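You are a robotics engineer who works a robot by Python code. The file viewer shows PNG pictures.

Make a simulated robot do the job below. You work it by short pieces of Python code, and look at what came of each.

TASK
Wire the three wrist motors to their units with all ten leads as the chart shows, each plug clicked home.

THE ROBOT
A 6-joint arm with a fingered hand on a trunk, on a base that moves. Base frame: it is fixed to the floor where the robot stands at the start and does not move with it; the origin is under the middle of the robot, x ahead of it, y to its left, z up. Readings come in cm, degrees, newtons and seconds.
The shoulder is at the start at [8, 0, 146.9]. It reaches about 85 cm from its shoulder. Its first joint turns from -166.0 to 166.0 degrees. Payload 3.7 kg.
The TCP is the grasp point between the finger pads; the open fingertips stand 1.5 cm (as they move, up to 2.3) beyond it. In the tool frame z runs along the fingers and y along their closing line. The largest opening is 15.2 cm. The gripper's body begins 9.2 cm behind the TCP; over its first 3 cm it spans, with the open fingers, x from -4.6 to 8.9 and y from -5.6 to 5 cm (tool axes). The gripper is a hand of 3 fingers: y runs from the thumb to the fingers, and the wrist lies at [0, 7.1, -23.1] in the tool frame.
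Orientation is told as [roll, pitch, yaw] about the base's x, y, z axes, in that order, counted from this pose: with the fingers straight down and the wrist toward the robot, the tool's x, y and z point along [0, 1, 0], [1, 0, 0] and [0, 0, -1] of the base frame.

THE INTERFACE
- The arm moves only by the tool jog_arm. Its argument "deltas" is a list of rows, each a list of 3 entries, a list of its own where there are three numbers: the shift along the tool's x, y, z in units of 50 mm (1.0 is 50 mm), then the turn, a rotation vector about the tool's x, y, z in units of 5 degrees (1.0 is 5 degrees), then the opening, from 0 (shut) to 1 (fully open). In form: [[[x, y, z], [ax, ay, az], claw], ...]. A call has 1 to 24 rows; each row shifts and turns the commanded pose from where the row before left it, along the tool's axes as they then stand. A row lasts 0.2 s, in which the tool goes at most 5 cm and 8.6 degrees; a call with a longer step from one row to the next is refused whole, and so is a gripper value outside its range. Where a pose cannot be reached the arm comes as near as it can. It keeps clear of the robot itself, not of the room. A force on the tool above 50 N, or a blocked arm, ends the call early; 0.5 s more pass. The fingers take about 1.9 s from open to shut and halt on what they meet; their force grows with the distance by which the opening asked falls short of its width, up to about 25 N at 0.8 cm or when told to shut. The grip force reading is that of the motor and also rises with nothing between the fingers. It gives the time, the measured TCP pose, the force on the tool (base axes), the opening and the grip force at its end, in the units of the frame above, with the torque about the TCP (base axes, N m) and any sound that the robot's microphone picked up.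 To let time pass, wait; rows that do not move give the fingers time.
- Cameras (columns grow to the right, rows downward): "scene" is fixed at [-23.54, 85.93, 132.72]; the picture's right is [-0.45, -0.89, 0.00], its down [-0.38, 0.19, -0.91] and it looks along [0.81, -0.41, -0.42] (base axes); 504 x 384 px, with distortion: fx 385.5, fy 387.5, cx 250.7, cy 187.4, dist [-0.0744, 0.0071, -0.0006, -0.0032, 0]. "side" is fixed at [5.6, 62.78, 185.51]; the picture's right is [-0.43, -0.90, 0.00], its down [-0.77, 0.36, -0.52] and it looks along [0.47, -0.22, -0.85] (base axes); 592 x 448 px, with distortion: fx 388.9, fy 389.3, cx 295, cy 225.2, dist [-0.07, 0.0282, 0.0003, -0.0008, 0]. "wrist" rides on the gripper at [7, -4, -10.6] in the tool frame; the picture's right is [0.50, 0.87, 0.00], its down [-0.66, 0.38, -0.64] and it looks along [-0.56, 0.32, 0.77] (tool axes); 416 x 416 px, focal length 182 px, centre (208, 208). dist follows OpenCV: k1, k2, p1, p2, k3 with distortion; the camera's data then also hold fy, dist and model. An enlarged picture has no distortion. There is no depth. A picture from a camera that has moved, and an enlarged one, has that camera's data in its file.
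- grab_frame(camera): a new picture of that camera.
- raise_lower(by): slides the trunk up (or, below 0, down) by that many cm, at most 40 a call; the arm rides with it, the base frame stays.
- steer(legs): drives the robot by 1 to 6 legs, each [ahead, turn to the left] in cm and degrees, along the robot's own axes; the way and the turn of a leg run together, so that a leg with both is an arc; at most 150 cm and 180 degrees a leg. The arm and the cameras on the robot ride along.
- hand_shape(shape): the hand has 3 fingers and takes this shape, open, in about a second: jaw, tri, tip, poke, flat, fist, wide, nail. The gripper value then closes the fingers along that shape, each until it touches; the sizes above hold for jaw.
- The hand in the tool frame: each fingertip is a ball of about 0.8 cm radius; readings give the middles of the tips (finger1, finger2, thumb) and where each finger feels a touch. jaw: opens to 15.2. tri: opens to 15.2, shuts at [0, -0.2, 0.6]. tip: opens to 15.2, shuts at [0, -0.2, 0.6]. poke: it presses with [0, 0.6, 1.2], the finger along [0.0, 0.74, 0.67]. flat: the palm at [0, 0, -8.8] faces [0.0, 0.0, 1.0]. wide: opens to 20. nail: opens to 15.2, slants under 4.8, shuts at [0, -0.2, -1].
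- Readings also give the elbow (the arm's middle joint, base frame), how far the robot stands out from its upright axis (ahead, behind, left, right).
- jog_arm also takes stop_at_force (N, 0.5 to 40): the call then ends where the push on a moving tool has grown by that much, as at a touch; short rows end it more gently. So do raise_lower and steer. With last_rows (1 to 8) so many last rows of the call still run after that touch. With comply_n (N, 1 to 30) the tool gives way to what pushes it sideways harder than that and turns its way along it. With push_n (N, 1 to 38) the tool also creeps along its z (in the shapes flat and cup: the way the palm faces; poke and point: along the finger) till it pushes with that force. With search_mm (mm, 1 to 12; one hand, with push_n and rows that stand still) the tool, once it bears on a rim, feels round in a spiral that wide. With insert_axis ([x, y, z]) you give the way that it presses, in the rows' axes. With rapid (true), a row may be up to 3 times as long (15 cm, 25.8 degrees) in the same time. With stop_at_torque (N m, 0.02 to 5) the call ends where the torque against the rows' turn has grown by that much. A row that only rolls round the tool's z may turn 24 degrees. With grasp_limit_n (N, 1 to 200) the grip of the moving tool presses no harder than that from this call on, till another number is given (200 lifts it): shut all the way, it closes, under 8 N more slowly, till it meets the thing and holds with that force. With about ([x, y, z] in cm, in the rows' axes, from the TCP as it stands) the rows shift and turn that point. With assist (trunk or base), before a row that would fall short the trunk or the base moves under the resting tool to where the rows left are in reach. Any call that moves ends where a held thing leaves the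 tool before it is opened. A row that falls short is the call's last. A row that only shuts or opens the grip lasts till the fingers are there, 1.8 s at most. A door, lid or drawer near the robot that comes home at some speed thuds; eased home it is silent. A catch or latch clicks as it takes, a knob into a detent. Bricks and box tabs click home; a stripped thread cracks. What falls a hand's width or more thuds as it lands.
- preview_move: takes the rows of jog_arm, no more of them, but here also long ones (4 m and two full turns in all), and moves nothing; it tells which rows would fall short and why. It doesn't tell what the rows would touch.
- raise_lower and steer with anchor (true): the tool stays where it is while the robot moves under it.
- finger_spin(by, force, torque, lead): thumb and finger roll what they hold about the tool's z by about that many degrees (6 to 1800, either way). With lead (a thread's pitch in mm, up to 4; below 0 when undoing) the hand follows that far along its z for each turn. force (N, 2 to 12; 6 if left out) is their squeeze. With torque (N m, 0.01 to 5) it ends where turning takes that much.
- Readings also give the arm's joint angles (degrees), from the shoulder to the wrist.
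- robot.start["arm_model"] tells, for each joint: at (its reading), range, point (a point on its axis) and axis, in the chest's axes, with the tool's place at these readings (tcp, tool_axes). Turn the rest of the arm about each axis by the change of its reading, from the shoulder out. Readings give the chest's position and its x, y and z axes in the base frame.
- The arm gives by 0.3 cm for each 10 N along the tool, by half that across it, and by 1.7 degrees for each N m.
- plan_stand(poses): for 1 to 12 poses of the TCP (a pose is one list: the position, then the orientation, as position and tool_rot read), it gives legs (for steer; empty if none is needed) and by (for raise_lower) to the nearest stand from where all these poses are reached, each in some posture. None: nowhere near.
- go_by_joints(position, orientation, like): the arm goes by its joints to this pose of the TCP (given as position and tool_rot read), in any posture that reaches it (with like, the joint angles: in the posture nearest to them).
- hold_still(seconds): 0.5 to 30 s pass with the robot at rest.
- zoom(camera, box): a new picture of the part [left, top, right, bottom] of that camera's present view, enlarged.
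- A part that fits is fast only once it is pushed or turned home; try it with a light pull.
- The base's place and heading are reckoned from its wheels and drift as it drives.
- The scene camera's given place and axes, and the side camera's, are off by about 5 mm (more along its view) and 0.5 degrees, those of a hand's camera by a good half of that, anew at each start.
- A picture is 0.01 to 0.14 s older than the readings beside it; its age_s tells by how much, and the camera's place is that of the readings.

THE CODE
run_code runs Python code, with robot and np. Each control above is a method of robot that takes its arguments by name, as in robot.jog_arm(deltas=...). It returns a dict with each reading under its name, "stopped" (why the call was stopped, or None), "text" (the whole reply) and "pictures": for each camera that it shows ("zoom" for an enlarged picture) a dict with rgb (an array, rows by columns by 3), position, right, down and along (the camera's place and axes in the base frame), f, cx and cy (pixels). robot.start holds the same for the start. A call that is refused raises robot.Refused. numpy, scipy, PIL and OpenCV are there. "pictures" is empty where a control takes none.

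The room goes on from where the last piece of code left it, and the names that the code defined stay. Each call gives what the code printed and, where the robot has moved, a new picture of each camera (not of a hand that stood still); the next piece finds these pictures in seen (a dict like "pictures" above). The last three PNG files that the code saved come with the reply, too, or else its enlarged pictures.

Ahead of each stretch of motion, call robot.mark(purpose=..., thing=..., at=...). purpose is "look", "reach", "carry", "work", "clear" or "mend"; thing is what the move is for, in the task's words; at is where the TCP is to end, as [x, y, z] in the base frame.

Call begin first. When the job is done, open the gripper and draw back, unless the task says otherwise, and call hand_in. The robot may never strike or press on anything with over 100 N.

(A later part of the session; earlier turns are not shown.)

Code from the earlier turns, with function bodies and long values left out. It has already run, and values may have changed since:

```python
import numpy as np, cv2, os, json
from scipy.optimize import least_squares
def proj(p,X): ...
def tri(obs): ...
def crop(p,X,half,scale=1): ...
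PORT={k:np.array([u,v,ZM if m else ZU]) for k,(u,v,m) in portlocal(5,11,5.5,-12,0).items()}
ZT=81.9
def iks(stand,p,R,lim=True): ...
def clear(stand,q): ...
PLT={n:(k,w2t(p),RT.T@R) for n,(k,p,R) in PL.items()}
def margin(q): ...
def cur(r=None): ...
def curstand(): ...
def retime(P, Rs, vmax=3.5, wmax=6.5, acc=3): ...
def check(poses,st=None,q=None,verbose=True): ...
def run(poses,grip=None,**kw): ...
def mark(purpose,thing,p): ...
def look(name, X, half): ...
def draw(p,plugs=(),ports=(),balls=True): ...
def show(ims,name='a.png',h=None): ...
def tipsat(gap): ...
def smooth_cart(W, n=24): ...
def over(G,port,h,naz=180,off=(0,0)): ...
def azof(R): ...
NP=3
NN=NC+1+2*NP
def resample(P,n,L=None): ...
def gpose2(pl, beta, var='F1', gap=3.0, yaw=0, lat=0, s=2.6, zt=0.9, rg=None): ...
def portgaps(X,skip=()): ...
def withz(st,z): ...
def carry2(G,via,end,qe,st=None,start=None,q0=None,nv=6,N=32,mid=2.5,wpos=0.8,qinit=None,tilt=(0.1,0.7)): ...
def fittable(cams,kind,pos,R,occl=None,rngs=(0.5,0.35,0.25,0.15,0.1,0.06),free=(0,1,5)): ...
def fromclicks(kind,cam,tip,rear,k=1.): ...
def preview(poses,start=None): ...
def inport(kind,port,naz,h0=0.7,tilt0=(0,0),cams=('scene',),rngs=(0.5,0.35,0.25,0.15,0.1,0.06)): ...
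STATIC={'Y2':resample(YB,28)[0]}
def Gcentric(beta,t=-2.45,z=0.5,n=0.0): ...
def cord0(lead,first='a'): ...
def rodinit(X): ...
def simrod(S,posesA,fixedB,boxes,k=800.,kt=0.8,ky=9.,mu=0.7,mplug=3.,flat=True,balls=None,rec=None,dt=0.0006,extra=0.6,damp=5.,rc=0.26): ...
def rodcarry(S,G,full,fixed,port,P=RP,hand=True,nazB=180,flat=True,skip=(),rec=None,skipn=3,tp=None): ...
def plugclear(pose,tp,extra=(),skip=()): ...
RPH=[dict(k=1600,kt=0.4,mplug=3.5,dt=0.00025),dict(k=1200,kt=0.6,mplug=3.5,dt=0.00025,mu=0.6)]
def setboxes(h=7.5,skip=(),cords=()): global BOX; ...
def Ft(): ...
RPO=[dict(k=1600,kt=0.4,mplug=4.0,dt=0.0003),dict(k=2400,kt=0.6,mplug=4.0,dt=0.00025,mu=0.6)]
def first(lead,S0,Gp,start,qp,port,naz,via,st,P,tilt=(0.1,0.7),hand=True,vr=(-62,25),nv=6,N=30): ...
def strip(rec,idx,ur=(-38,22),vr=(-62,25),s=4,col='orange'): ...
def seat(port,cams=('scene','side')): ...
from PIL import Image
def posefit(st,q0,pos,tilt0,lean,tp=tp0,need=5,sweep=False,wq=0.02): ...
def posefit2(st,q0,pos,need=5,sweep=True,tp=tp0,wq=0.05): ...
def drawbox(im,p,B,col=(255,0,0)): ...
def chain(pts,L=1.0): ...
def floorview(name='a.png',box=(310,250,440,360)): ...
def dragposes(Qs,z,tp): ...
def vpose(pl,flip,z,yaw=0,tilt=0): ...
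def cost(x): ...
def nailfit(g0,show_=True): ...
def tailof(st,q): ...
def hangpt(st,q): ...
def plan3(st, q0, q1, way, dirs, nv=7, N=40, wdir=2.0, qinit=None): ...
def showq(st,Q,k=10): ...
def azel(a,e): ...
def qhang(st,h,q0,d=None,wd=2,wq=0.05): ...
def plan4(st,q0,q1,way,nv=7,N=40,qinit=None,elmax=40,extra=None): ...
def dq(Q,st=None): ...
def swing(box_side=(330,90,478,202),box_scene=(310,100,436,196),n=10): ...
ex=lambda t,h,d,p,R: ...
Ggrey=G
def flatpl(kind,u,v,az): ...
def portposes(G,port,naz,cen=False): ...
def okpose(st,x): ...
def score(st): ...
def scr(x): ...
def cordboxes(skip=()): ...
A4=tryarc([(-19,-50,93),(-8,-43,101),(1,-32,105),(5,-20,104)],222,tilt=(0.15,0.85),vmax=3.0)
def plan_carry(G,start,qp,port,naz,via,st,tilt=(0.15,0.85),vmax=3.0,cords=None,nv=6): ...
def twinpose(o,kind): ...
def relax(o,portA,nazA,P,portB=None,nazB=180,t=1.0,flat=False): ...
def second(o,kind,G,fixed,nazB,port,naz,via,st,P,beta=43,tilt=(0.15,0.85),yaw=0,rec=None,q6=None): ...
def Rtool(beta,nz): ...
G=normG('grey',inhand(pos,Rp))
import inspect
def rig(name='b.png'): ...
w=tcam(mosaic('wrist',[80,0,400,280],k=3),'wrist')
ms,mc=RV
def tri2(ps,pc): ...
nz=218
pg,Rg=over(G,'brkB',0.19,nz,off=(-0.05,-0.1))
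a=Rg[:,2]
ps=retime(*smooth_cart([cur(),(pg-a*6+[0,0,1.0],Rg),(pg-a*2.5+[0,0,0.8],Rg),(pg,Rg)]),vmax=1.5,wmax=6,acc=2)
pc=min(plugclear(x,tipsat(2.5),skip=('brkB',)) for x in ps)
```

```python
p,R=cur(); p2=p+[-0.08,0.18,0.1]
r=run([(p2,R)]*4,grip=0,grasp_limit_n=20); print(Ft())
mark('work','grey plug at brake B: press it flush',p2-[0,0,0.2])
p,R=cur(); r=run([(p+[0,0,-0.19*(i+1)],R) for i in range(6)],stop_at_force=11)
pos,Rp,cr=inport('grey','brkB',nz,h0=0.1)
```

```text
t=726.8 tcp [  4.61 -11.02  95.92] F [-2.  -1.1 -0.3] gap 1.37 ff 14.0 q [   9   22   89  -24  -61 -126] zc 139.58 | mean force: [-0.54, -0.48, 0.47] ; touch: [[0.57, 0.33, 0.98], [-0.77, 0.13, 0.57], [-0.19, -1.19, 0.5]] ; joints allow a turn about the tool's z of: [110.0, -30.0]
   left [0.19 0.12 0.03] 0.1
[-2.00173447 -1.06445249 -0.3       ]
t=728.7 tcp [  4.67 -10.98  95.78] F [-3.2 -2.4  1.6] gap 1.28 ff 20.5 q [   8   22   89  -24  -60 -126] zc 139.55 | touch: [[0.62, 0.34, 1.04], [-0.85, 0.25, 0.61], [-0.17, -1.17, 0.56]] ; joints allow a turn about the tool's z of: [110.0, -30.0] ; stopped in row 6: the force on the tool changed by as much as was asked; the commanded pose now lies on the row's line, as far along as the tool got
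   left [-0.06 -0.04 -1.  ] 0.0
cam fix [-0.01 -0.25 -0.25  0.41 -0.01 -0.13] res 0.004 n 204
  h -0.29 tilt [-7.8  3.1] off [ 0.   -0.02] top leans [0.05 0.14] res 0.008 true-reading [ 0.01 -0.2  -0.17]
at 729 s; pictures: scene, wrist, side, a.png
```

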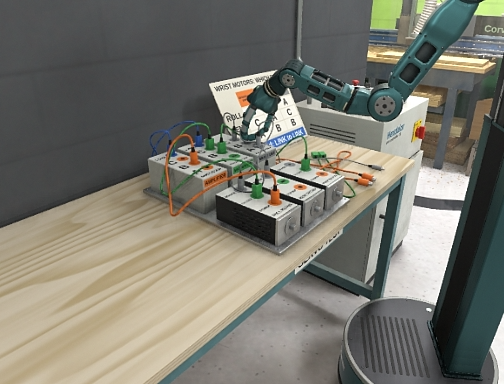

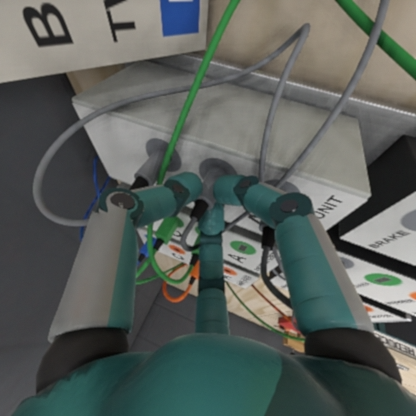

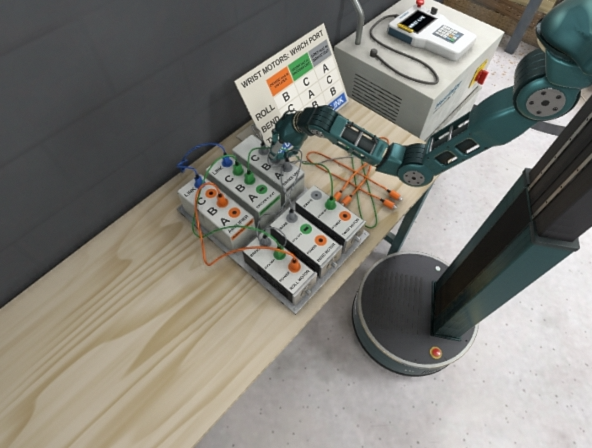

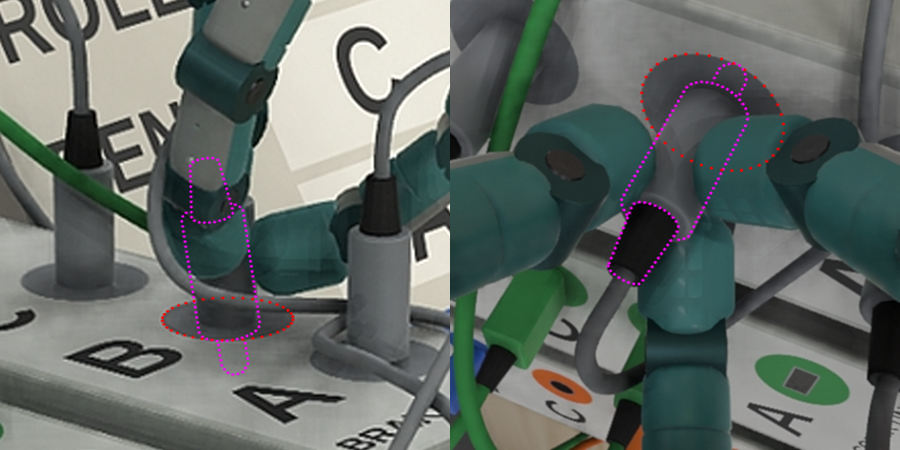

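```python
p,R=cur(); mark('clear','grey plug at brake B',p)
r=run([(p+[0.1,0.1,0.1],R)]*2,grip=2.6/15.2)
pos,Rp,cr=inport('grey','brkB',nz,h0=0.1)
```

```text
t=729.6 tcp [  5.   -10.76  95.6 ] F [-1.  -1.5 -0.1] gap 2.85 ff 0.1 q [   8   22   88  -24  -60 -125] zc 139.58 | joints allow a turn about the tool's z of: [120.0, -30.0]
   left [-0.24 -0.12  0.28] 0.1
cam fix [-0.01 -0.24 -0.29  0.4   0.08  0.09] res 0.007 n 176
  h -0.02 tilt [-2.8  0.9] off [-0.01  0.02] top leans [0.02 0.05] res 0.009 true-reading [-0.04 -0.18 -0.22]
at 730 s; pictures: scene, wrist, side, a.png
```

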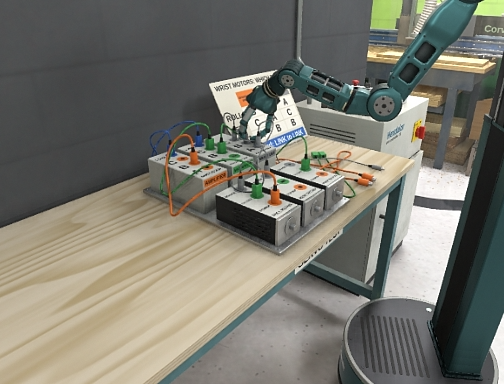

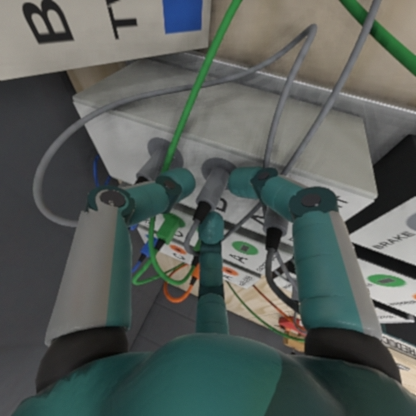

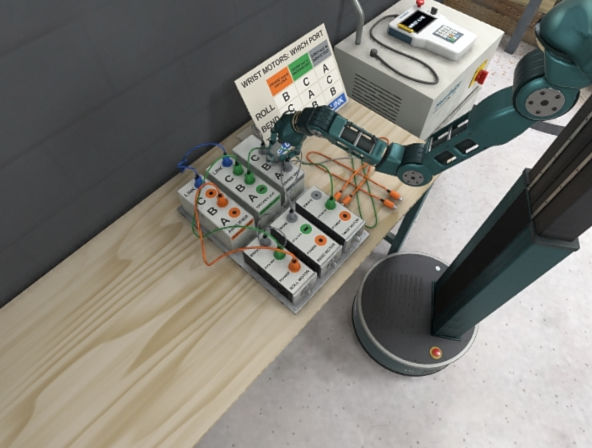

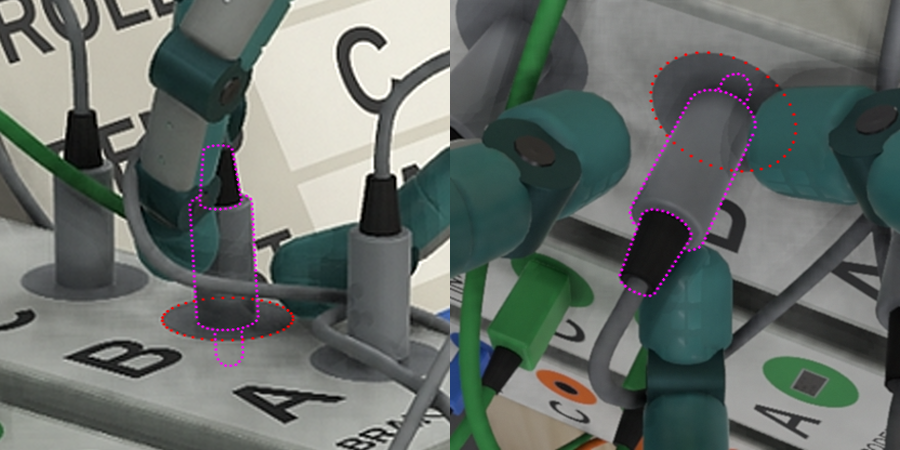

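```python
p,R=cur(); a=R[:,2]; nz=240
G=Gcentric(25,t=-2.45)
pg,Rg=over(G,'brkA',0.16,nz); cr0=np.array([0.03,-0.15,-0.2]); pg=pg-cr0; a2=Rg[:,2]
print(pg,(pg+tipsat(2.5)@Rg.T).round(1))
W=[(p,R),(p-a*0.6+[0,0,0.4],R),(p-a*4+[0,0,1.0],R),(p-a*8+[0,0,1.8],slerp(R,Rg,0.25) if 'slerp' in globals() else R),(pg-a2*9.5+[0.8,0,0.6],Rg)]
ps=retime(*smooth_cart(W),vmax=2.2,wmax=6,acc=2); c=check(ps); print([plugclear(x,tipsat(2.6)) for x in ps])
ps2=retime(*smooth_cart([W[-1],(pg-a2*6+[0,0,0.3],Rg),(pg-a2*2.5+[0,0,0.6],Rg),(pg,Rg)]),vmax=1.5,wmax=6,acc=2); c2=check(ps2,q=c['Q'][-1]); print([plugclear(x,tipsat(2.5),skip=('brkA',)) for x in ps2])
if c['m']>3 and preview(ps):
    mark('mend','grey plug at brake A: press it flush',pg); r=run(ps,grip=2.55/15.2)
```

```text
[ -0.13565457 -11.03299908  96.14299565] [[ -1.  -12.5  94.8]
 [ -1.1  -9.1  96.1]
 [  2.  -10.9  96.1]]
  rows 10 margins [146.  86.  31. 140.  35.  15.] hand 1.9 arm 11.5 maxdq 6 end [  18.   20.  116.    4.  -80. -157.]
[0.3, 0.7, 1.8, 3.0, 4.6, 5.7, 6.2, 6.6, 6.9, 7.0]
  rows 8 margins [146.  81.  31. 160.  36.  15.] hand 2.1 arm 12.7 maxdq 3 end [  13.   15.  100.    0.  -60. -154.]
[7.5, 6.2, 5.1, 3.9, 2.7, 1.8, 1.2, 0.9]
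   preview: every row is in reach
t=732.1 tcp [ -1.54 -14.65 105.55] F [-0.9 -0.3  0.3] gap 2.61 ff 0.0 q [  18   20  117    4  -81 -158] zc 139.58 | joints allow a turn about the tool's z of: [60.0, -10.0]
   left [ 0.2   0.14 -0.2 ] 0.21
at 732 s; pictures: scene, wrist, side
```

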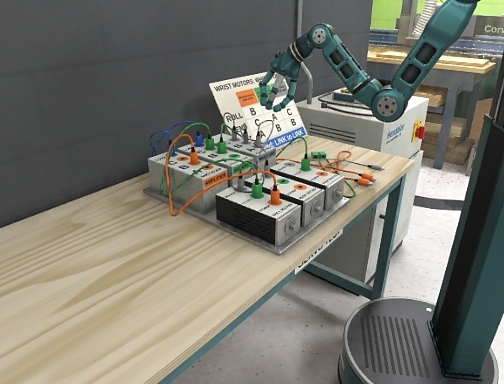

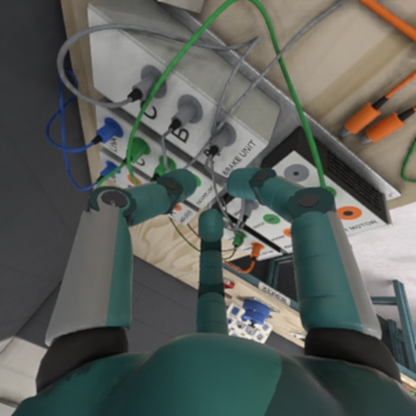

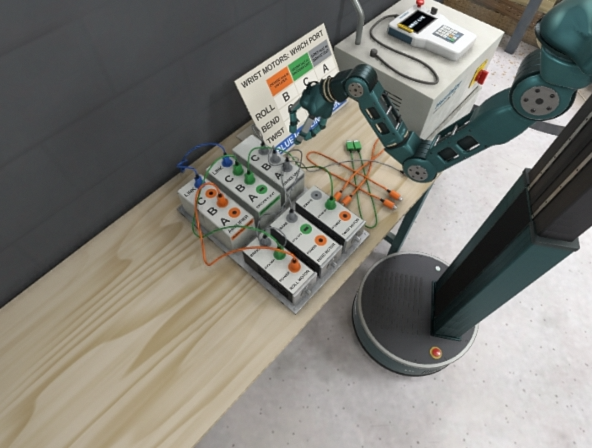

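```python
print('brkB',seat('brkB')[:2])
ps2=retime(*smooth_cart([cur(),(pg-a2*6+[0,0,0.3],Rg),(pg-a2*2.5+[0,0,0.6],Rg),(pg,Rg)]),vmax=1.5,wmax=6,acc=2)
r=run(ps2[:-4],grip=2.55/15.2); r=run(ps2[-4:],stop_at_force=3)
pos,Rp,cr=inport('grey','brkA',nz,h0=0.16)
```

```text
brkB (np.float64(-0.019193999731317437), np.float64(1.9694245361224298))
t=733.3 tcp [ -1.17 -12.6  100.82] F [ 0.9 -0.1 -0.3] gap 2.61 ff 0.2 q [  15   16  110    2  -70 -156] zc 139.58 | joints allow a turn about the tool's z of: [80.0, -10.0]
   left [-0.04 -0.15  0.01] 0.2
t=735.7 tcp [ -0.18 -11.18  95.98] F [-0.3  0.6  0.1] gap 2.61 ff 0.1 q [  14   16  100    1  -60 -154] zc 139.58 | joints allow a turn about the tool's z of: [100.0, -10.0]
   left [0.05 0.15 0.16] 0.2
cam fix [ 0.08 -0.07 -0.15  0.26  0.08 -0.04] res 0.006 n 302
  h 0.14 tilt [ 0.4 -0.4] off [-0.   -0.04] top leans [-0.01 -0.01] res 0.009 true-reading [ 0.08 -0.03 -0.1 ]
at 736 s; pictures: scene, wrist, side, a.png
```

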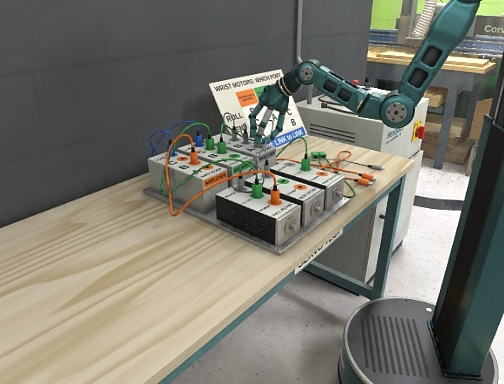

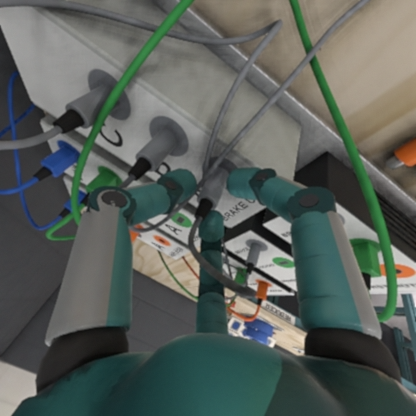

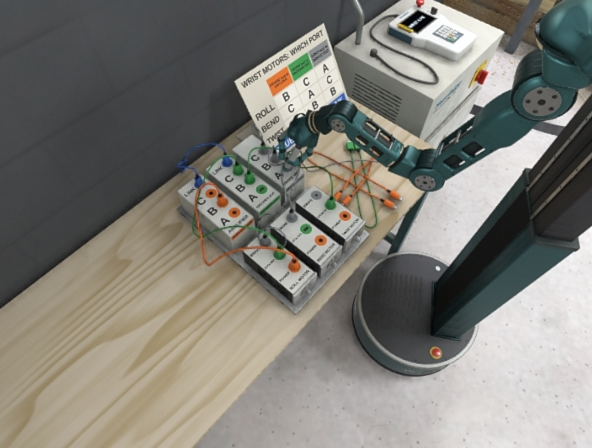

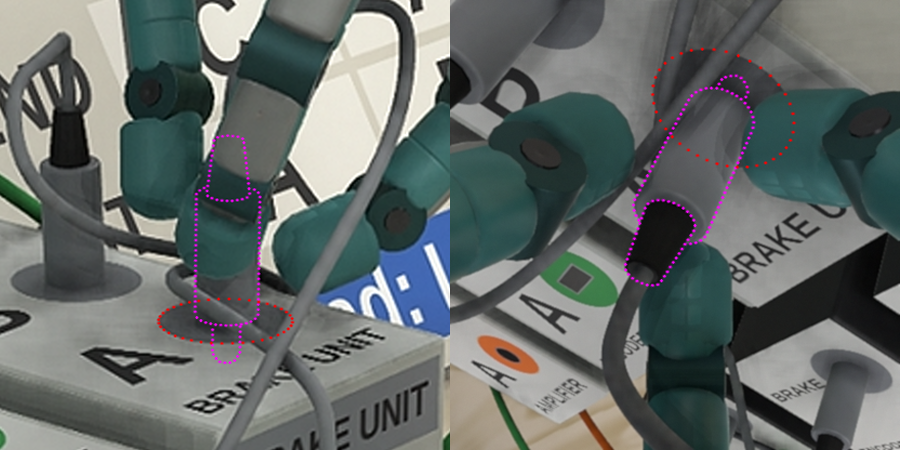

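```python
p,R=cur(); mark('work','grey plug at brake A: press it flush',p-[0,0,0.15])
r=run([(p+[0,0.05,0.05],R)]*4,grip=0,grasp_limit_n=20); F=Ft(); print(F)
if np.abs(F).max()<5:
    p,R=cur(); r=run([(p+[0,0,-0.19*(i+1)],R) for i in range(6)],stop_at_force=10)
    p,R=cur(); mark('clear','grey plug at brake A',p); r=run([(p,R)]*2,grip=2.6/15.2)
pos,Rp,cr=inport('grey','brkA',nz,h0=0.05)
```

```text
t=737.2 tcp [-1.000e-02 -1.111e+01  9.610e+01] F [-0.  -0.4  0.8] gap 1.12 ff 13.7 q [  13   16  100    0  -60 -154] zc 139.58 | mean force: [-0.16, -0.86, 0.23] ; touch: [[0.84, 0.32, 0.89], [-0.63, 0.27, 0.55], [0.14, -0.89, 0.58]] ; joints allow a turn about the tool's z of: [100.0, -10.0]
   left [-0.18 -0.02 -0.07] 0.13
[-0.04694375 -0.40962945  0.8       ]
t=739.0 tcp [-7.000e-02 -1.118e+01  9.596e+01] F [-0.5 -0.7  2.1] gap 1.23 ff 20.0 q [  13   15  100    0  -59 -154] zc 139.55 | touch: [[0.92, 0.42, 0.85], [-0.58, 0.25, 0.4], [0.14, -0.82, 0.53]] ; joints allow a turn about the tool's z of: [100.0, -10.0] ; stopped in row 6: the force on the tool changed by as much as was asked; the commanded pose now lies on the row's line, as far along as the tool got
   left [ 0.07  0.07 -1.  ] 0.54
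t=740.4 tcp [-7.000e-02 -1.095e+01  9.582e+01] F [0.3 0.2 0.3] gap 2.6 ff 0.1 q [  14   15  100    0  -59 -154] zc 139.56 | mean force: [-0.28, -0.43, 0.85] ; joints allow a turn about the tool's z of: [100.0, -10.0]
   left [-0.01 -0.22  0.14] 0.22
cam fix [-0.09 -0.05 -0.3   0.3   0.13 -0.19] res 0.006 n 308
  h 0.05 tilt [ 1.2 -1.4] off [-0.   -0.06] top leans [-0.02 -0.02] res 0.008 true-reading [-0.07  0.   -0.24]
at 740 s; pictures: scene, wrist, side, a.png
```

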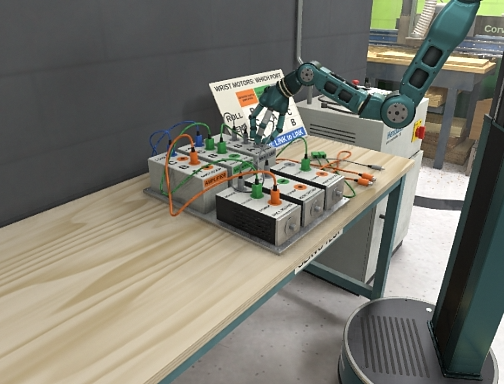

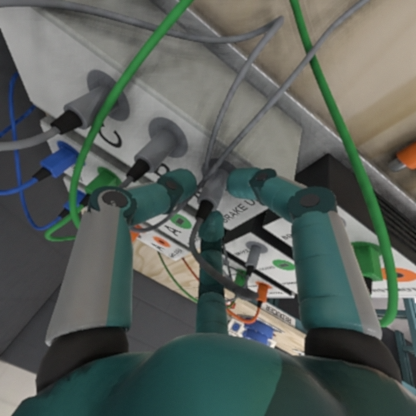

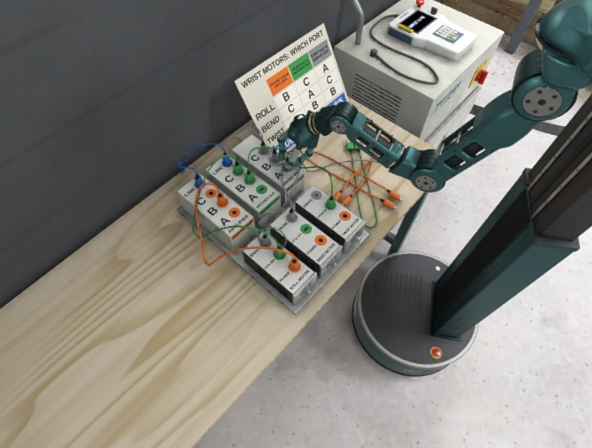

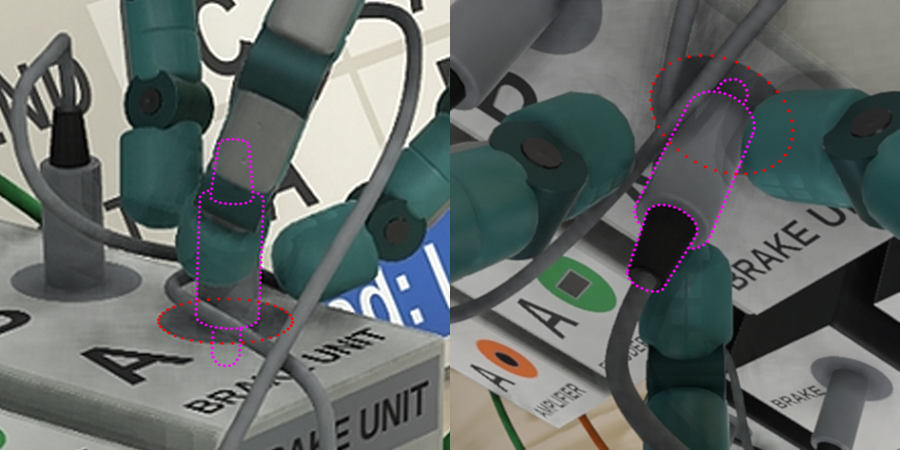

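```python
p,R=cur(); a=R[:,2]
ps=retime(*smooth_cart([(p,R),(p-a*2.5+[0,0,0.6],R),(p-a*6+[0,0,0.5],R),(p-a*11+[0,0,0.5],R)]),vmax=2.4,wmax=6,acc=2); c=check(ps)
if c['m']>3 and preview(ps):
    mark('clear','grey plug at brake A',ps[-1][0]); r=run(ps,grip=2.7/15.2)
for n_ in('brkA','brkB'): print(n_,np.round(seat(n_)[:2],2))
X=np.array([-27.5,-41.5,82.6]); V=[crop(look(cm,X+[1.5,0.4,0],7),X+[1.5,0.4,0],150,3) for cm in('scene','side')]
pl,res=fittable(V[:1],*flatpl('grey',-27.5,-41.5,-165)); print(pl[1].round(2),azof(pl[2]),res)
show([draw(v,[pl],[],False) for v in V],h=600)
```

```text
rows 6 margins [146.  81.  27. 159.  32.  15.] hand 2.9 arm 13.1 maxdq 5 end [  18.   19.  120.    5.  -83. -157.]
   preview: every row is in reach
t=742.0 tcp [ -2.49 -15.01 106.26] F [-0.2 -0.7 -0.1] gap 2.7 ff 0.0 q [  19   19  120    5  -83 -158] zc 139.56 | joints allow a turn about the tool's z of: [60.0, -10.0]
   left [0.06 0.02 0.01] 0.1
brkA [0.07 2.79]
brkB [-0.02  1.92]
[-27.03 -41.96  82.7 ] -165.07778976790144 0.014468670888027318
at 742 s; pictures: scene, wrist, side, a.png
```

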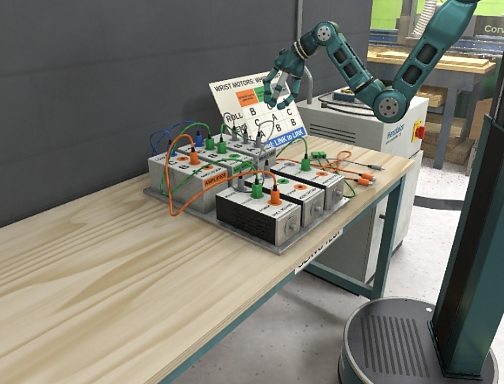

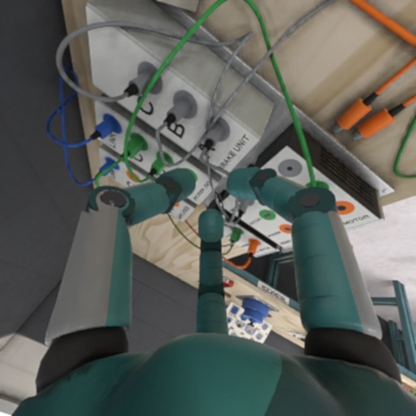

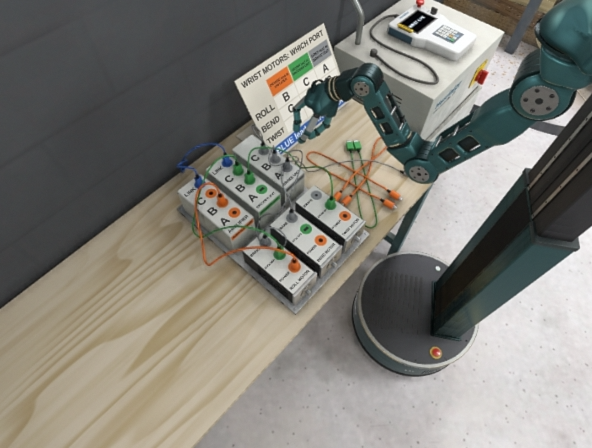

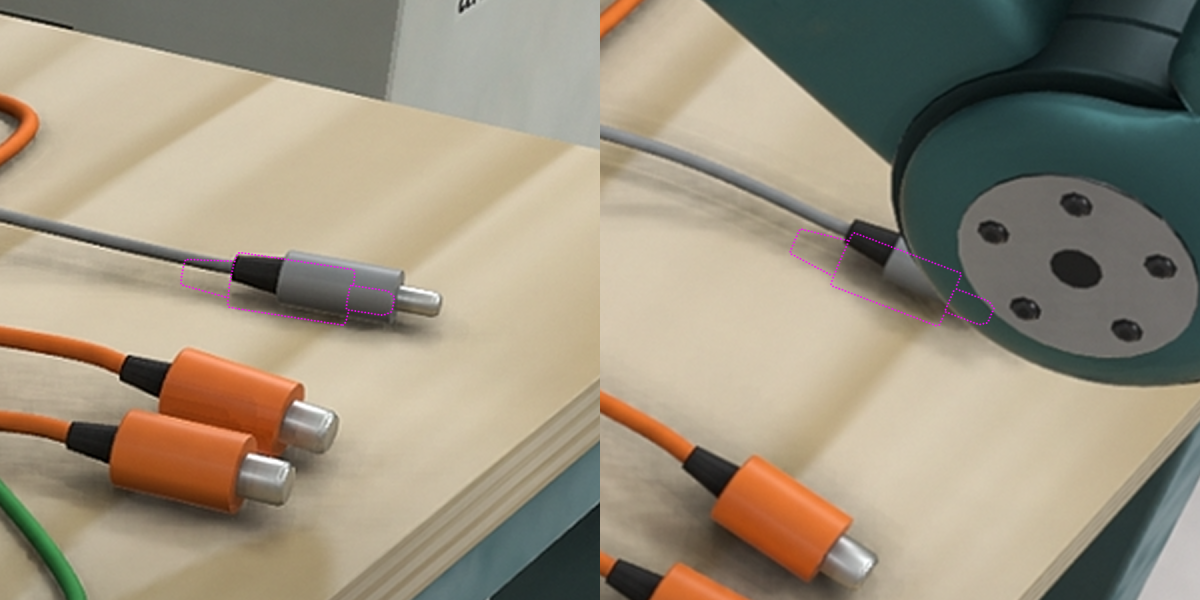

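```python
k=V[0]['rgb'].shape[0]/600
pl0=fromclicks('grey',V[0],(441,303),(232,268),k); pl,res=fittable(V[:1],*pl0); print(pl[1].round(2),azof(pl[2]),res)
show([draw(v,[pl],[],False) for v in V],h=600)
PLT['Y3a']=pl
for zc in (139.5,142,144,146,147.5):
    st=withz(curstand(),zc)
    for be in (42,):
        pg,Rg=gpose2(pl,be,gap=2.7,s=2.4)
        print(zc,be,[(q.round().tolist(),margin(q).min().round(),np.round(clear(st,q),1).tolist()) for q in iks(st,pg,Rg) if abs(q[0])<115])
```

```text
[-28.04 -42.97  82.62] -170.17122293365264 0.008357781886525851
139.5 42 [([37.0, 10.0, 77.0, -40.0, -99.0, -153.0], np.float64(16.0), [4.9, 15.3])]
142 42 [([37.0, 11.0, 70.0, -39.0, -95.0, -149.0], np.float64(20.0), [4.9, 15.3])]
144 42 [([37.0, 13.0, 64.0, -39.0, -91.0, -146.0], np.float64(24.0), [4.9, 15.3])]
146 42 [([37.0, 15.0, 56.0, -39.0, -86.0, -142.0], np.float64(29.0), [4.9, 15.3])]
147.5 42 [([37.0, 16.0, 50.0, -40.0, -83.0, -139.0], np.float64(32.0), [4.9, 15.3])]
at 742 s; pictures: a.png
```

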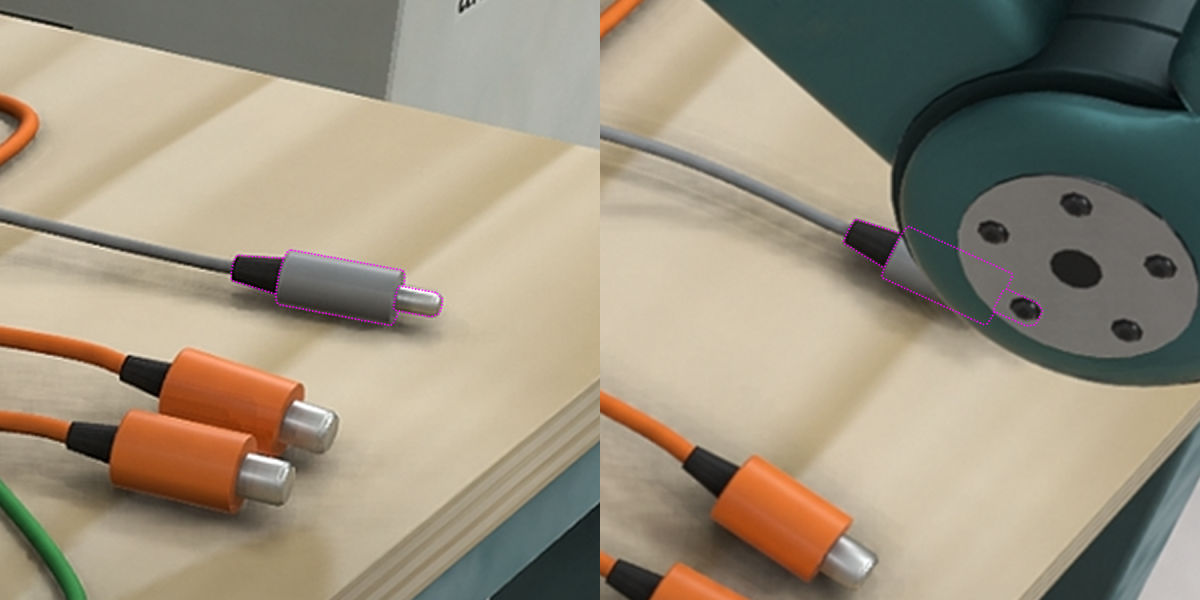

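```python
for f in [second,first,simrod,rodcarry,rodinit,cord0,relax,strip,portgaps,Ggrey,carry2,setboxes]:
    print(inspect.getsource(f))
print(RPH,RPO); print({k:np.shape(v) for k,v in STATIC.items()} if isinstance(STATIC,dict) else [np.shape(s) for s in STATIC])
```

```text
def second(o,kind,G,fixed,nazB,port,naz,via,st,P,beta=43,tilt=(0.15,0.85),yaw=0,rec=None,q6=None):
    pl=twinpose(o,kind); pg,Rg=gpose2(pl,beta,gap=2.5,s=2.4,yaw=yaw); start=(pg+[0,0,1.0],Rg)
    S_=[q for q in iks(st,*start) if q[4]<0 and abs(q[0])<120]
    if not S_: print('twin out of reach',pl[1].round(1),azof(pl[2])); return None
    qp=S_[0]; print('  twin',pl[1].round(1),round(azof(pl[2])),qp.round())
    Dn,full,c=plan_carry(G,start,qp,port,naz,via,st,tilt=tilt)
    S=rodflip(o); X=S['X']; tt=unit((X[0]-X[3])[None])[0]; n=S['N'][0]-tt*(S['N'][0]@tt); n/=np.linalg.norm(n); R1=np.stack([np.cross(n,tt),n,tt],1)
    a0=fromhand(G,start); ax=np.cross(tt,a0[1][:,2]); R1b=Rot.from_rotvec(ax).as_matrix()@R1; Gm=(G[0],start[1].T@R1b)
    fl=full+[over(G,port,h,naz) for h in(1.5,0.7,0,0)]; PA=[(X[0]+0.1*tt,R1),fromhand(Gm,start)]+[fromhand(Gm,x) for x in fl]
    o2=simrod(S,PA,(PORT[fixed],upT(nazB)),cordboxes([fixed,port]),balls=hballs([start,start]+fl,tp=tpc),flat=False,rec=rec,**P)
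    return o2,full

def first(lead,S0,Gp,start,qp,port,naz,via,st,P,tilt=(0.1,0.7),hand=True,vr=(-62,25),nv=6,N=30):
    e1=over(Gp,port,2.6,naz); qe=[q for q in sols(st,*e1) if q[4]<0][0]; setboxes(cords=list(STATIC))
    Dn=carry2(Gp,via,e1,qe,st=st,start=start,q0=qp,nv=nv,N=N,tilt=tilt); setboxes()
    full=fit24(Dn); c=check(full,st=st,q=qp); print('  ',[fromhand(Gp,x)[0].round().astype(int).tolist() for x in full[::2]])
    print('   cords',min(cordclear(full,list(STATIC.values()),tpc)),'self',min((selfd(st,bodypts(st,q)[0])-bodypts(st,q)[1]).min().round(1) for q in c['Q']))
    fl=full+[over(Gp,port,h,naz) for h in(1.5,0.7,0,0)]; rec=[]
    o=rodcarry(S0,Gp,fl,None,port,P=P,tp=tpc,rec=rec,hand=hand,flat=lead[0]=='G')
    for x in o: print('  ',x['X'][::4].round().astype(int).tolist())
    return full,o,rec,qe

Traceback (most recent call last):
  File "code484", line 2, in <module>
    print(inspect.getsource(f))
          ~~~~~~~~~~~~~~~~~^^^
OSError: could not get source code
at 742 s; pictures: none, as the robot has not moved
```

```python
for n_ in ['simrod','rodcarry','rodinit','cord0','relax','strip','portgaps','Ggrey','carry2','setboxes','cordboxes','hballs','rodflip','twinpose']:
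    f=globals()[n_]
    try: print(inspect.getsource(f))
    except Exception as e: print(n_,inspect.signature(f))
print(RPH,RPO); print({k:np.shape(v) for k,v in STATIC.items()})
```

```text
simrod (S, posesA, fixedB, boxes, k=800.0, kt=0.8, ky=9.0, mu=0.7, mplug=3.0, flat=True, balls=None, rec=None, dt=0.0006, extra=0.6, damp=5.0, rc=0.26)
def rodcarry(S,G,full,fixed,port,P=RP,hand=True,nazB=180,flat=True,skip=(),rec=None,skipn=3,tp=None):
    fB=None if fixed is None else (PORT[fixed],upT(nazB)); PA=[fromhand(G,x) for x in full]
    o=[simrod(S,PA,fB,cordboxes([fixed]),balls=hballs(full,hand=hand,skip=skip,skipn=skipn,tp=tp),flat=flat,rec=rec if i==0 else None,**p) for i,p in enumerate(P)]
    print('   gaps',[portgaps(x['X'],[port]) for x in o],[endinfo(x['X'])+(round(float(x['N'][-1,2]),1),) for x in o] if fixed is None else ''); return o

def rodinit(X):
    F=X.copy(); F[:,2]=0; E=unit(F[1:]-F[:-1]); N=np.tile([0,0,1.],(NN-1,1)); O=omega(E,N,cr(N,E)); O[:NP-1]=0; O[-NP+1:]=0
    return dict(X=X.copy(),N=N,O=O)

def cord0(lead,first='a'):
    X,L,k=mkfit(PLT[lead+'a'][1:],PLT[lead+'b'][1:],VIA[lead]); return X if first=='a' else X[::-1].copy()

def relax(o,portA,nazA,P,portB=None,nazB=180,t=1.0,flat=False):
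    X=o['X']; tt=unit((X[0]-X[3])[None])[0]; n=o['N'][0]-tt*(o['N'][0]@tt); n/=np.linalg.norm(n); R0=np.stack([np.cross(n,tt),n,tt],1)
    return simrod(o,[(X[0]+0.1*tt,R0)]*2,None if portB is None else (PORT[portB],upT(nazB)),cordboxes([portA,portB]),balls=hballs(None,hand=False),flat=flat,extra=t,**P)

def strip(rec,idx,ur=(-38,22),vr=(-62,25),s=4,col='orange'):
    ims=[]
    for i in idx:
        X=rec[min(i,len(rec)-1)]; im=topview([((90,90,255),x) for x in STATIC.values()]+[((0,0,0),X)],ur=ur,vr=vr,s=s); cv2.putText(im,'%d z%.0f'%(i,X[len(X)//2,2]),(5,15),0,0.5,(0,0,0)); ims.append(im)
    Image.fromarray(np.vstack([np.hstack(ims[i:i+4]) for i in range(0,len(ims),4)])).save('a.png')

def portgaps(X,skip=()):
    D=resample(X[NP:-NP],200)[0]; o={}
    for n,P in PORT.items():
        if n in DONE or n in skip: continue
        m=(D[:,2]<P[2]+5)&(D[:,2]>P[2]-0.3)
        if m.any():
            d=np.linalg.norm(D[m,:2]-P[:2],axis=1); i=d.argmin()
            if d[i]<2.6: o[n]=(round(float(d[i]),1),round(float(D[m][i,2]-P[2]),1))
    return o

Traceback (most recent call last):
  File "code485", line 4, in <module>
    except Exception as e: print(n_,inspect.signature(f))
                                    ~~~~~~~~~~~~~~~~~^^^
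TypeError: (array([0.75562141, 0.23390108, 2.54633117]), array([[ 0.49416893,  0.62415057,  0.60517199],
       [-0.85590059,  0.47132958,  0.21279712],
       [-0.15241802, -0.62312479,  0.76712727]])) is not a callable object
at 742 s; pictures: none, as the robot has not moved
```

```python
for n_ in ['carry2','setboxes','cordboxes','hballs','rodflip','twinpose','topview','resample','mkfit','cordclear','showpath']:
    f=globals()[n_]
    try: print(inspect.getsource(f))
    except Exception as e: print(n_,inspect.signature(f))
print(RPH,RPO,NN,NP); print({k:np.shape(v) for k,v in STATIC.items()}); print(type(A4),len(A4)); o=A4[1]; print(type(o), o[0].keys() if isinstance(o,list) else o.keys())
```

```text
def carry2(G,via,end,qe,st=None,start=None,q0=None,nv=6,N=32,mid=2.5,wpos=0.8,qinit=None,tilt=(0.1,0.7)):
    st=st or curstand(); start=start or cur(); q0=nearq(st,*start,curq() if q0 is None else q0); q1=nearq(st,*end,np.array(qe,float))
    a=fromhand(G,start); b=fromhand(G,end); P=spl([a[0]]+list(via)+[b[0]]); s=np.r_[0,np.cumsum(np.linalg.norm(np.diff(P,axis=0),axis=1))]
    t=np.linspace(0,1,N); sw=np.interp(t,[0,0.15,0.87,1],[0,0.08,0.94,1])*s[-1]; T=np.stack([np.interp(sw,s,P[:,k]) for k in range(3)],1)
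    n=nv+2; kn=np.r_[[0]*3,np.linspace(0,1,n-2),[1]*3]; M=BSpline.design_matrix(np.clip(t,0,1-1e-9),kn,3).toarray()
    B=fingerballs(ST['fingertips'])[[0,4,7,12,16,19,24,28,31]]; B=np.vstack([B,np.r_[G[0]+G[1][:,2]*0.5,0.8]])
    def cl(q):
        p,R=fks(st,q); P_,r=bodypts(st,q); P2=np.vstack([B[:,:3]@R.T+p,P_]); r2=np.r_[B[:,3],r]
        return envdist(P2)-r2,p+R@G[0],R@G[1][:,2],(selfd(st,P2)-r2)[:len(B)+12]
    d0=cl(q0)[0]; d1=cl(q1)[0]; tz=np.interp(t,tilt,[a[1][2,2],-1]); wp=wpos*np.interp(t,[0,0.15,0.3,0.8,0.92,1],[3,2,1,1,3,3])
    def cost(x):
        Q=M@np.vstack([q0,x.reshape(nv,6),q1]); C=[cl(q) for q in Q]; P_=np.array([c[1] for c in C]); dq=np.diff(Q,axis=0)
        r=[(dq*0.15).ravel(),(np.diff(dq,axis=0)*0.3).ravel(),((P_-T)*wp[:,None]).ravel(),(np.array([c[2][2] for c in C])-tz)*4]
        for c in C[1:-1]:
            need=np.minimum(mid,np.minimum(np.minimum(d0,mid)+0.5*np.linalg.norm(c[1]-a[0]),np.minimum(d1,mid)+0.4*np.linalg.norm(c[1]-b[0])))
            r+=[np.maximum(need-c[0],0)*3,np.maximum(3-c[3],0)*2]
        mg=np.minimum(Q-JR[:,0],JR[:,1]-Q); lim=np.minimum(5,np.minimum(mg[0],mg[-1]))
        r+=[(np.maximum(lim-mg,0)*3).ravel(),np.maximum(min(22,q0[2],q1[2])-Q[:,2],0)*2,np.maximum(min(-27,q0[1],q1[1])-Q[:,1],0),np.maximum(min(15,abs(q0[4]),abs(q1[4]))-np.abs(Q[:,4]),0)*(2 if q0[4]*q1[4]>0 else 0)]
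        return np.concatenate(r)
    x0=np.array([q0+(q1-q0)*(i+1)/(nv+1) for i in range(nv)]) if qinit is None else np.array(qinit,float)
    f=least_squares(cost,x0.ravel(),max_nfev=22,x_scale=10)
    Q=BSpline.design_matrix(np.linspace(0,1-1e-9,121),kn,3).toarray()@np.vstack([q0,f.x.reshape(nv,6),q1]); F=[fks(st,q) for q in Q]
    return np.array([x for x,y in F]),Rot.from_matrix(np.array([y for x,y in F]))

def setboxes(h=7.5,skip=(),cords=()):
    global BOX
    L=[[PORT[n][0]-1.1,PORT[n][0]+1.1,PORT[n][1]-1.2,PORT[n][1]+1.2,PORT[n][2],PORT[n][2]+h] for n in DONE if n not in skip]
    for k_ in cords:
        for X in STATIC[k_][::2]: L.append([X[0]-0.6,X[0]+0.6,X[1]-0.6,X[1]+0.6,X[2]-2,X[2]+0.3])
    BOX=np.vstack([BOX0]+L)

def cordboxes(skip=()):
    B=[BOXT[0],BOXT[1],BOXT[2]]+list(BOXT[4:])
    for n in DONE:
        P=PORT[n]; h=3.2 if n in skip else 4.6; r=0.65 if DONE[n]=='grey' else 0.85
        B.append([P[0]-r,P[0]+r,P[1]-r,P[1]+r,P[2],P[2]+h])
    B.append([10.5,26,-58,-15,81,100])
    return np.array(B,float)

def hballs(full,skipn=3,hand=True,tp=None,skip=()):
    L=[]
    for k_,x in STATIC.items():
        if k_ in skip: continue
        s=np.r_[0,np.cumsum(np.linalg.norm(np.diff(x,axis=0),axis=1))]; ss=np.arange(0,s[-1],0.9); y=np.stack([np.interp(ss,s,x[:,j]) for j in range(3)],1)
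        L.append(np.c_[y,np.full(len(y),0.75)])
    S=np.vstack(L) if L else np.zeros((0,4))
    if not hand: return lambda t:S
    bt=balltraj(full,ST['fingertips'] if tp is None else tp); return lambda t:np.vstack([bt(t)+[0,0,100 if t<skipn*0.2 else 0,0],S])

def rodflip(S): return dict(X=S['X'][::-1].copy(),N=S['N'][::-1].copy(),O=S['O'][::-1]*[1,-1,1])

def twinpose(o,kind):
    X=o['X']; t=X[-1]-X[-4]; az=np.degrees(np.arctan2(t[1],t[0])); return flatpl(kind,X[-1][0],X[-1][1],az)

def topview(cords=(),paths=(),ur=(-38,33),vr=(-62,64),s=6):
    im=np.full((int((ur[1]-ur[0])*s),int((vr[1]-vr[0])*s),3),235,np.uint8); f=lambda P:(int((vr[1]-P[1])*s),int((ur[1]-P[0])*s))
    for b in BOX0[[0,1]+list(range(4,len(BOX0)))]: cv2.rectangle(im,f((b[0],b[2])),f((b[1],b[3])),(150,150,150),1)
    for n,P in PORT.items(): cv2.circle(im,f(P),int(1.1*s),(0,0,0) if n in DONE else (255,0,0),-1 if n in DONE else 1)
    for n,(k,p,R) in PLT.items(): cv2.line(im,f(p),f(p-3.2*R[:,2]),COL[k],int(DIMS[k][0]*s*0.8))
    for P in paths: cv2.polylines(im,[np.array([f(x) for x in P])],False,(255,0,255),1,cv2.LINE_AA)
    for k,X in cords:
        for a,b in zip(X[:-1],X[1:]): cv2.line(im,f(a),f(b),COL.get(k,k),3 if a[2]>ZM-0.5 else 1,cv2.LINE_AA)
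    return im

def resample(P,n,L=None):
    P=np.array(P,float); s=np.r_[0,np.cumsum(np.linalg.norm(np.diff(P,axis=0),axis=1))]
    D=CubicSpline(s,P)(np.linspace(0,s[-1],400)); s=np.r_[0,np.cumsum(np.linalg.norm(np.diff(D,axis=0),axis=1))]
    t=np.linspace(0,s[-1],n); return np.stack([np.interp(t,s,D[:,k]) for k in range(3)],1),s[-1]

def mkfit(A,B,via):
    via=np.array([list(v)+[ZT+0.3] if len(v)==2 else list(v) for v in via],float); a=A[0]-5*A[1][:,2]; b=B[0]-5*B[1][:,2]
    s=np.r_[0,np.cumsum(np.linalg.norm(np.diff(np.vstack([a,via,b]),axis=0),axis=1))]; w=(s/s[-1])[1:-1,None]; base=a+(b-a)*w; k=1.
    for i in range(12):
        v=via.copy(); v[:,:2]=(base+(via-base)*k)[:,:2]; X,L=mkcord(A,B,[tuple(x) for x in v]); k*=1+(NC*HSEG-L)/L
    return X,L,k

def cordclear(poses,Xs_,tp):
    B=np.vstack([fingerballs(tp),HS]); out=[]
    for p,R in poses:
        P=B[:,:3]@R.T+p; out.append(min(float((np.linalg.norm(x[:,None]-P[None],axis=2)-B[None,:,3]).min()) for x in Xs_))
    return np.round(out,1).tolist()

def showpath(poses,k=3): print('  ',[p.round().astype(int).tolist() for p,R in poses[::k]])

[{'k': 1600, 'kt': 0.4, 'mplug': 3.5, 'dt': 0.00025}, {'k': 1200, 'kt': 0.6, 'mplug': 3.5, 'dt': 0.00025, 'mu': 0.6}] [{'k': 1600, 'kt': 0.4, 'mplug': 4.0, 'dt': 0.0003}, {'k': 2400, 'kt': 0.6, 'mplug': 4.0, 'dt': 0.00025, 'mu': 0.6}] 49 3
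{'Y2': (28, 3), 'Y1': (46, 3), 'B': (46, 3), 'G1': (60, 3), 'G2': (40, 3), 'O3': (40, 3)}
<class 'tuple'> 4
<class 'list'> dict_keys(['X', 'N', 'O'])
at 742 s; pictures: none, as the robot has not moved
```

```python
def segd(P,Q):
    A=Q[:-1]; D=Q[1:]-A; t=np.clip(((P[:,None]-A[None])*D[None]).sum(2)/np.maximum((D*D).sum(1),1e-9)[None],0,1); E=P[:,None]-(A[None]+t[...,None]*D[None]); d=np.linalg.norm(E,axis=2); i=d.argmin(1); return E[np.arange(len(P)),i]
def trace3d(obs,X0,A,B,n=36,L=None,ws=0.5):
    # A,B: (point, direction leaving the plug)
    X0=resample(X0,n)[0]
    def full(x): X=x.reshape(-1,3); return np.vstack([A[0],X,B[0]])
    def rr(x):
        X=full(x); D=np.diff(X,axis=0); l=np.linalg.norm(D,axis=1); r=[(l-l.mean())*2,(np.diff(D,axis=0)*ws*0.3).ravel(),(np.diff(D,2,axis=0)*ws).ravel(),(D[0]/l[0]-A[1])*0.5,(-D[-1]/l[-1]-B[1])*0.5,np.maximum(ZT+0.25-X[:,2],0)*3]
        if L: r.append([(l.sum()-L)*0.15])
        for cam,P in obs:
            s=np.linalg.norm(X.mean(0)-cam['position'])/cam['f']; r.append((segd(np.array(P,float),proj(cam,X))*s).ravel()*1.5)
        return np.concatenate(r)
    f=least_squares(rr,X0[1:-1].ravel(),loss='soft_l1',f_scale=0.4,max_nfev=60); X=full(f.x); return X,np.linalg.norm(np.diff(X,axis=0),axis=1).sum()
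def top(n): return (PORT[n]+[0,0,4.65],np.array([0,0,1.]))
CL={'G2':([(ms,[(981,400),(975,340),(955,298),(920,272),(870,264),(820,262),(795,248),(770,215),(740,187),(690,173),(620,167),(550,170),(510,182),(485,215),(478,270)]),(mc,[(997,330),(988,292),(960,276),(920,285),(880,320),(840,365),(818,392),(650,288),(600,268),(550,238),(505,208),(492,225)]),(w,[(808,680),(810,620),(795,520),(765,400),(730,280),(697,170),(675,85),(645,35),(605,18),(560,45),(500,110),(440,185),(375,265),(320,345),(270,425),(245,500)])],'twistE','encB',[(-15,-13,98),(-10,-17,96),(-3,-22,88),(4,-24,85),(7,-17,91),(7.7,-11,96),(6.5,-4,100)]),
'Y1':([(ms,[(735,505),(715,470),(685,420),(674,360),(678,310),(688,283),(725,235),(745,224),(770,235),(778,252),(757,272),(560,90),(535,50),(505,35),(502,55),(525,100),(555,128)]),(mc,[(755,385),(735,358),(700,342),(680,328),(690,316),(765,338),(550,275),(520,235),(505,185),(510,150),(530,143),(555,160),(566,195)]),(w,[(500,670),(480,600),(485,430),(510,360),(560,270),(610,200),(625,175),(560,193),(490,196),(400,178),(280,153),(190,160),(125,200),(98,260),(115,325),(170,372),(235,378)])],'bendB','brkC',[(-11,-1,97.5),(-5,-5,96),(0.5,-9.5,93.5),(2,-14,93.3),(2,-19,88),(6,-18,87),(12,-16,93),(15,-13,99),(12,-11,101)]),
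'Y2':([(ms,[(580,665),(610,650),(660,660),(695,695),(703,735),(690,765),(640,775),(580,765),(545,735),(531,680),(538,610),(565,578),(620,572),(665,555),(705,500),(745,420),(780,330),(798,240),(790,195),(760,185),(725,197)]),(mc,[(607,455),(630,428),(670,430),(715,460),(740,510),(735,570),(700,602),(640,612),(580,600),(550,570),(553,530),(690,440),(720,385),(760,310),(790,240),(797,200),(775,187),(735,200),(714,230)])],'rollB','brkA',[(-14,10,98),(-18,8,95),(-16,11,91),(-11,13,90.5),(-8,8,88),(-7,2,85),(-6,-5,89),(-5,-11,97),(-2.5,-13,101)]),
'G1':([(ms,[(400,232),(360,218),(310,228),(255,280),(215,350),(185,440),(160,550),(145,630),(150,685),(190,711),(240,692),(300,662),(390,647),(480,650),(560,672),(620,708),(655,745)]),(mc,[(412,230),(385,208),(340,205),(290,225),(240,275),(195,350),(160,450),(135,540),(130,590),(150,622),(185,622),(240,580),(320,510),(400,452),(480,422),(560,418),(630,430),(680,460),(698,500)])],'encC','rollE',None),
'O3':([(ms,[(290,415),(255,390),(215,390),(180,420),(162,490),(168,580),(190,690),(207,800),(220,862),(245,878),(290,850),(360,810),(450,783),(550,773),(640,783),(710,800),(750,822)]),(mc,[(315,305),(295,278),(260,275),(215,305),(180,360),(165,440),(175,550),(187,660),(190,730),(205,750),(250,705),(330,640),(430,575),(530,528),(630,498),(720,490),(780,500),(806,530)])],'ampB','rollP',None)}
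NEW={}
for k_,(obs,pa,pb,via) in CL.items():
    if via is None:
        X0=STATIC[k_]; 
        if np.linalg.norm(X0[0]-PORT[pa])>np.linalg.norm(X0[0]-PORT[pb]): X0=X0[::-1]
        X0=np.vstack([top(pa)[0],X0[4:-4:2],top(pb)[0]])
    else: X0=np.vstack([top(pa)[0],via,top(pb)[0]])
    X,L=trace3d(obs,X0,top(pa),top(pb),n=36,L=63); NEW[k_]=X; print(k_,round(L,1),X[::2].round().astype(int).tolist())
pa=PLT['Y3a']; 
obs=[(ms,[(634,154),(626,200),(623,245),(635,275),(665,283),(700,270),(735,250),(770,243),(810,252),(850,272),(885,270),(950,248),(1050,230),(1130,223),(1200,228)]),(mc,[(637,197),(629,235),(632,268),(655,298),(690,308),(740,320),(820,395),(835,430),(945,428),(1050,412),(1150,408),(1260,420)]),(w,[(362,462),(372,512),(400,540),(440,510),(490,445),(560,350),(620,280),(695,185),(760,90),(840,5)])]
B_=(pa[1]-4.65*pa[2][:,2],-pa[2][:,2])
X,L=trace3d(obs,np.vstack([top('brkB')[0],[(4,-9.5,99.8),(2,-7.5,97),(1,-9.5,94.5),(1,-15,93),(0,-22,85),(-4,-30,83),(-12,-38,84)],B_[0]]),top('brkB'),B_,n=36,L=63); NEW['Y3']=X; print('Y3',round(L,1),X[::2].round().astype(int).tolist())
def ovl(cam,Xs_):
    im=cam['rgb'].copy()
    for X in Xs_: cv2.polylines(im,[proj(cam,X).round().astype(np.int32)],False,(255,0,255),1,cv2.LINE_AA)
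    return im
Image.fromarray(ovl(ms,NEW.values())).save('a.png'); Image.fromarray(ovl(mc,NEW.values())).save('b.png')
```

```text
G2 62.6 [[-18, -11, 95], [-16, -12, 97], [-14, -15, 98], [-11, -16, 97], [-8, -18, 95], [-5, -19, 93], [-3, -19, 90], [-1, -20, 88], [2, -21, 85], [5, -22, 85], [7, -21, 88], [8, -18, 90], [8, -16, 93], [9, -12, 95], [9, -9, 97], [9, -7, 99], [8, -4, 100], [6, -1, 99]]
Y1 64.5 [[-12, 0, 95], [-10, -1, 97], [-6, -2, 97], [-3, -5, 96], [-1, -7, 95], [1, -11, 94], [2, -14, 93], [3, -17, 92], [3, -19, 89], [3, -18, 86], [6, -16, 86], [9, -15, 88], [12, -15, 90], [14, -14, 93], [16, -13, 96], [15, -12, 100], [13, -11, 101], [10, -11, 99]]
Y2 61.4 [[-12, 11, 95], [-13, 10, 97], [-15, 8, 97], [-17, 8, 94], [-17, 9, 91], [-14, 11, 90], [-11, 12, 90], [-8, 10, 90], [-6, 7, 91], [-7, 4, 92], [-10, 2, 94], [-10, 0, 96], [-10, -3, 99], [-9, -6, 100], [-7, -9, 101], [-5, -12, 102], [-2, -13, 101], [0, -12, 99]]
G1 64.1 [[10, 0, 98], [11, 1, 101], [12, 4, 101], [12, 8, 100], [11, 11, 99], [10, 14, 97], [9, 17, 94], [9, 19, 91], [8, 21, 88], [5, 22, 87], [2, 20, 89], [0, 18, 91], [-2, 17, 94], [-5, 16, 96], [-8, 14, 98], [-11, 13, 98], [-14, 12, 98], [-17, 11, 96]]
O3 63.6 [[5, 11, 98], [7, 11, 100], [9, 13, 100], [10, 15, 97], [9, 17, 94], [7, 19, 92], [5, 21, 89], [3, 22, 86], [0, 24, 85], [-3, 26, 86], [-5, 25, 88], [-7, 22, 90], [-9, 20, 92], [-11, 18, 94], [-14, 16, 96], [-17, 14, 97], [-20, 13, 98], [-23, 11, 96]]
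Y3 63.8 [[5, -11, 98], [4, -10, 100], [2, -7, 99], [1, -8, 96], [1, -11, 94], [1, -14, 93], [1, -17, 91], [0, -20, 88], [0, -22, 85], [0, -24, 83], [-1, -28, 83], [-4, -31, 83], [-6, -34, 83], [-9, -36, 84], [-11, -38, 84], [-15, -40, 84], [-18, -41, 83], [-22, -42, 83]]
at 742 s; pictures: a.png, b.png
```

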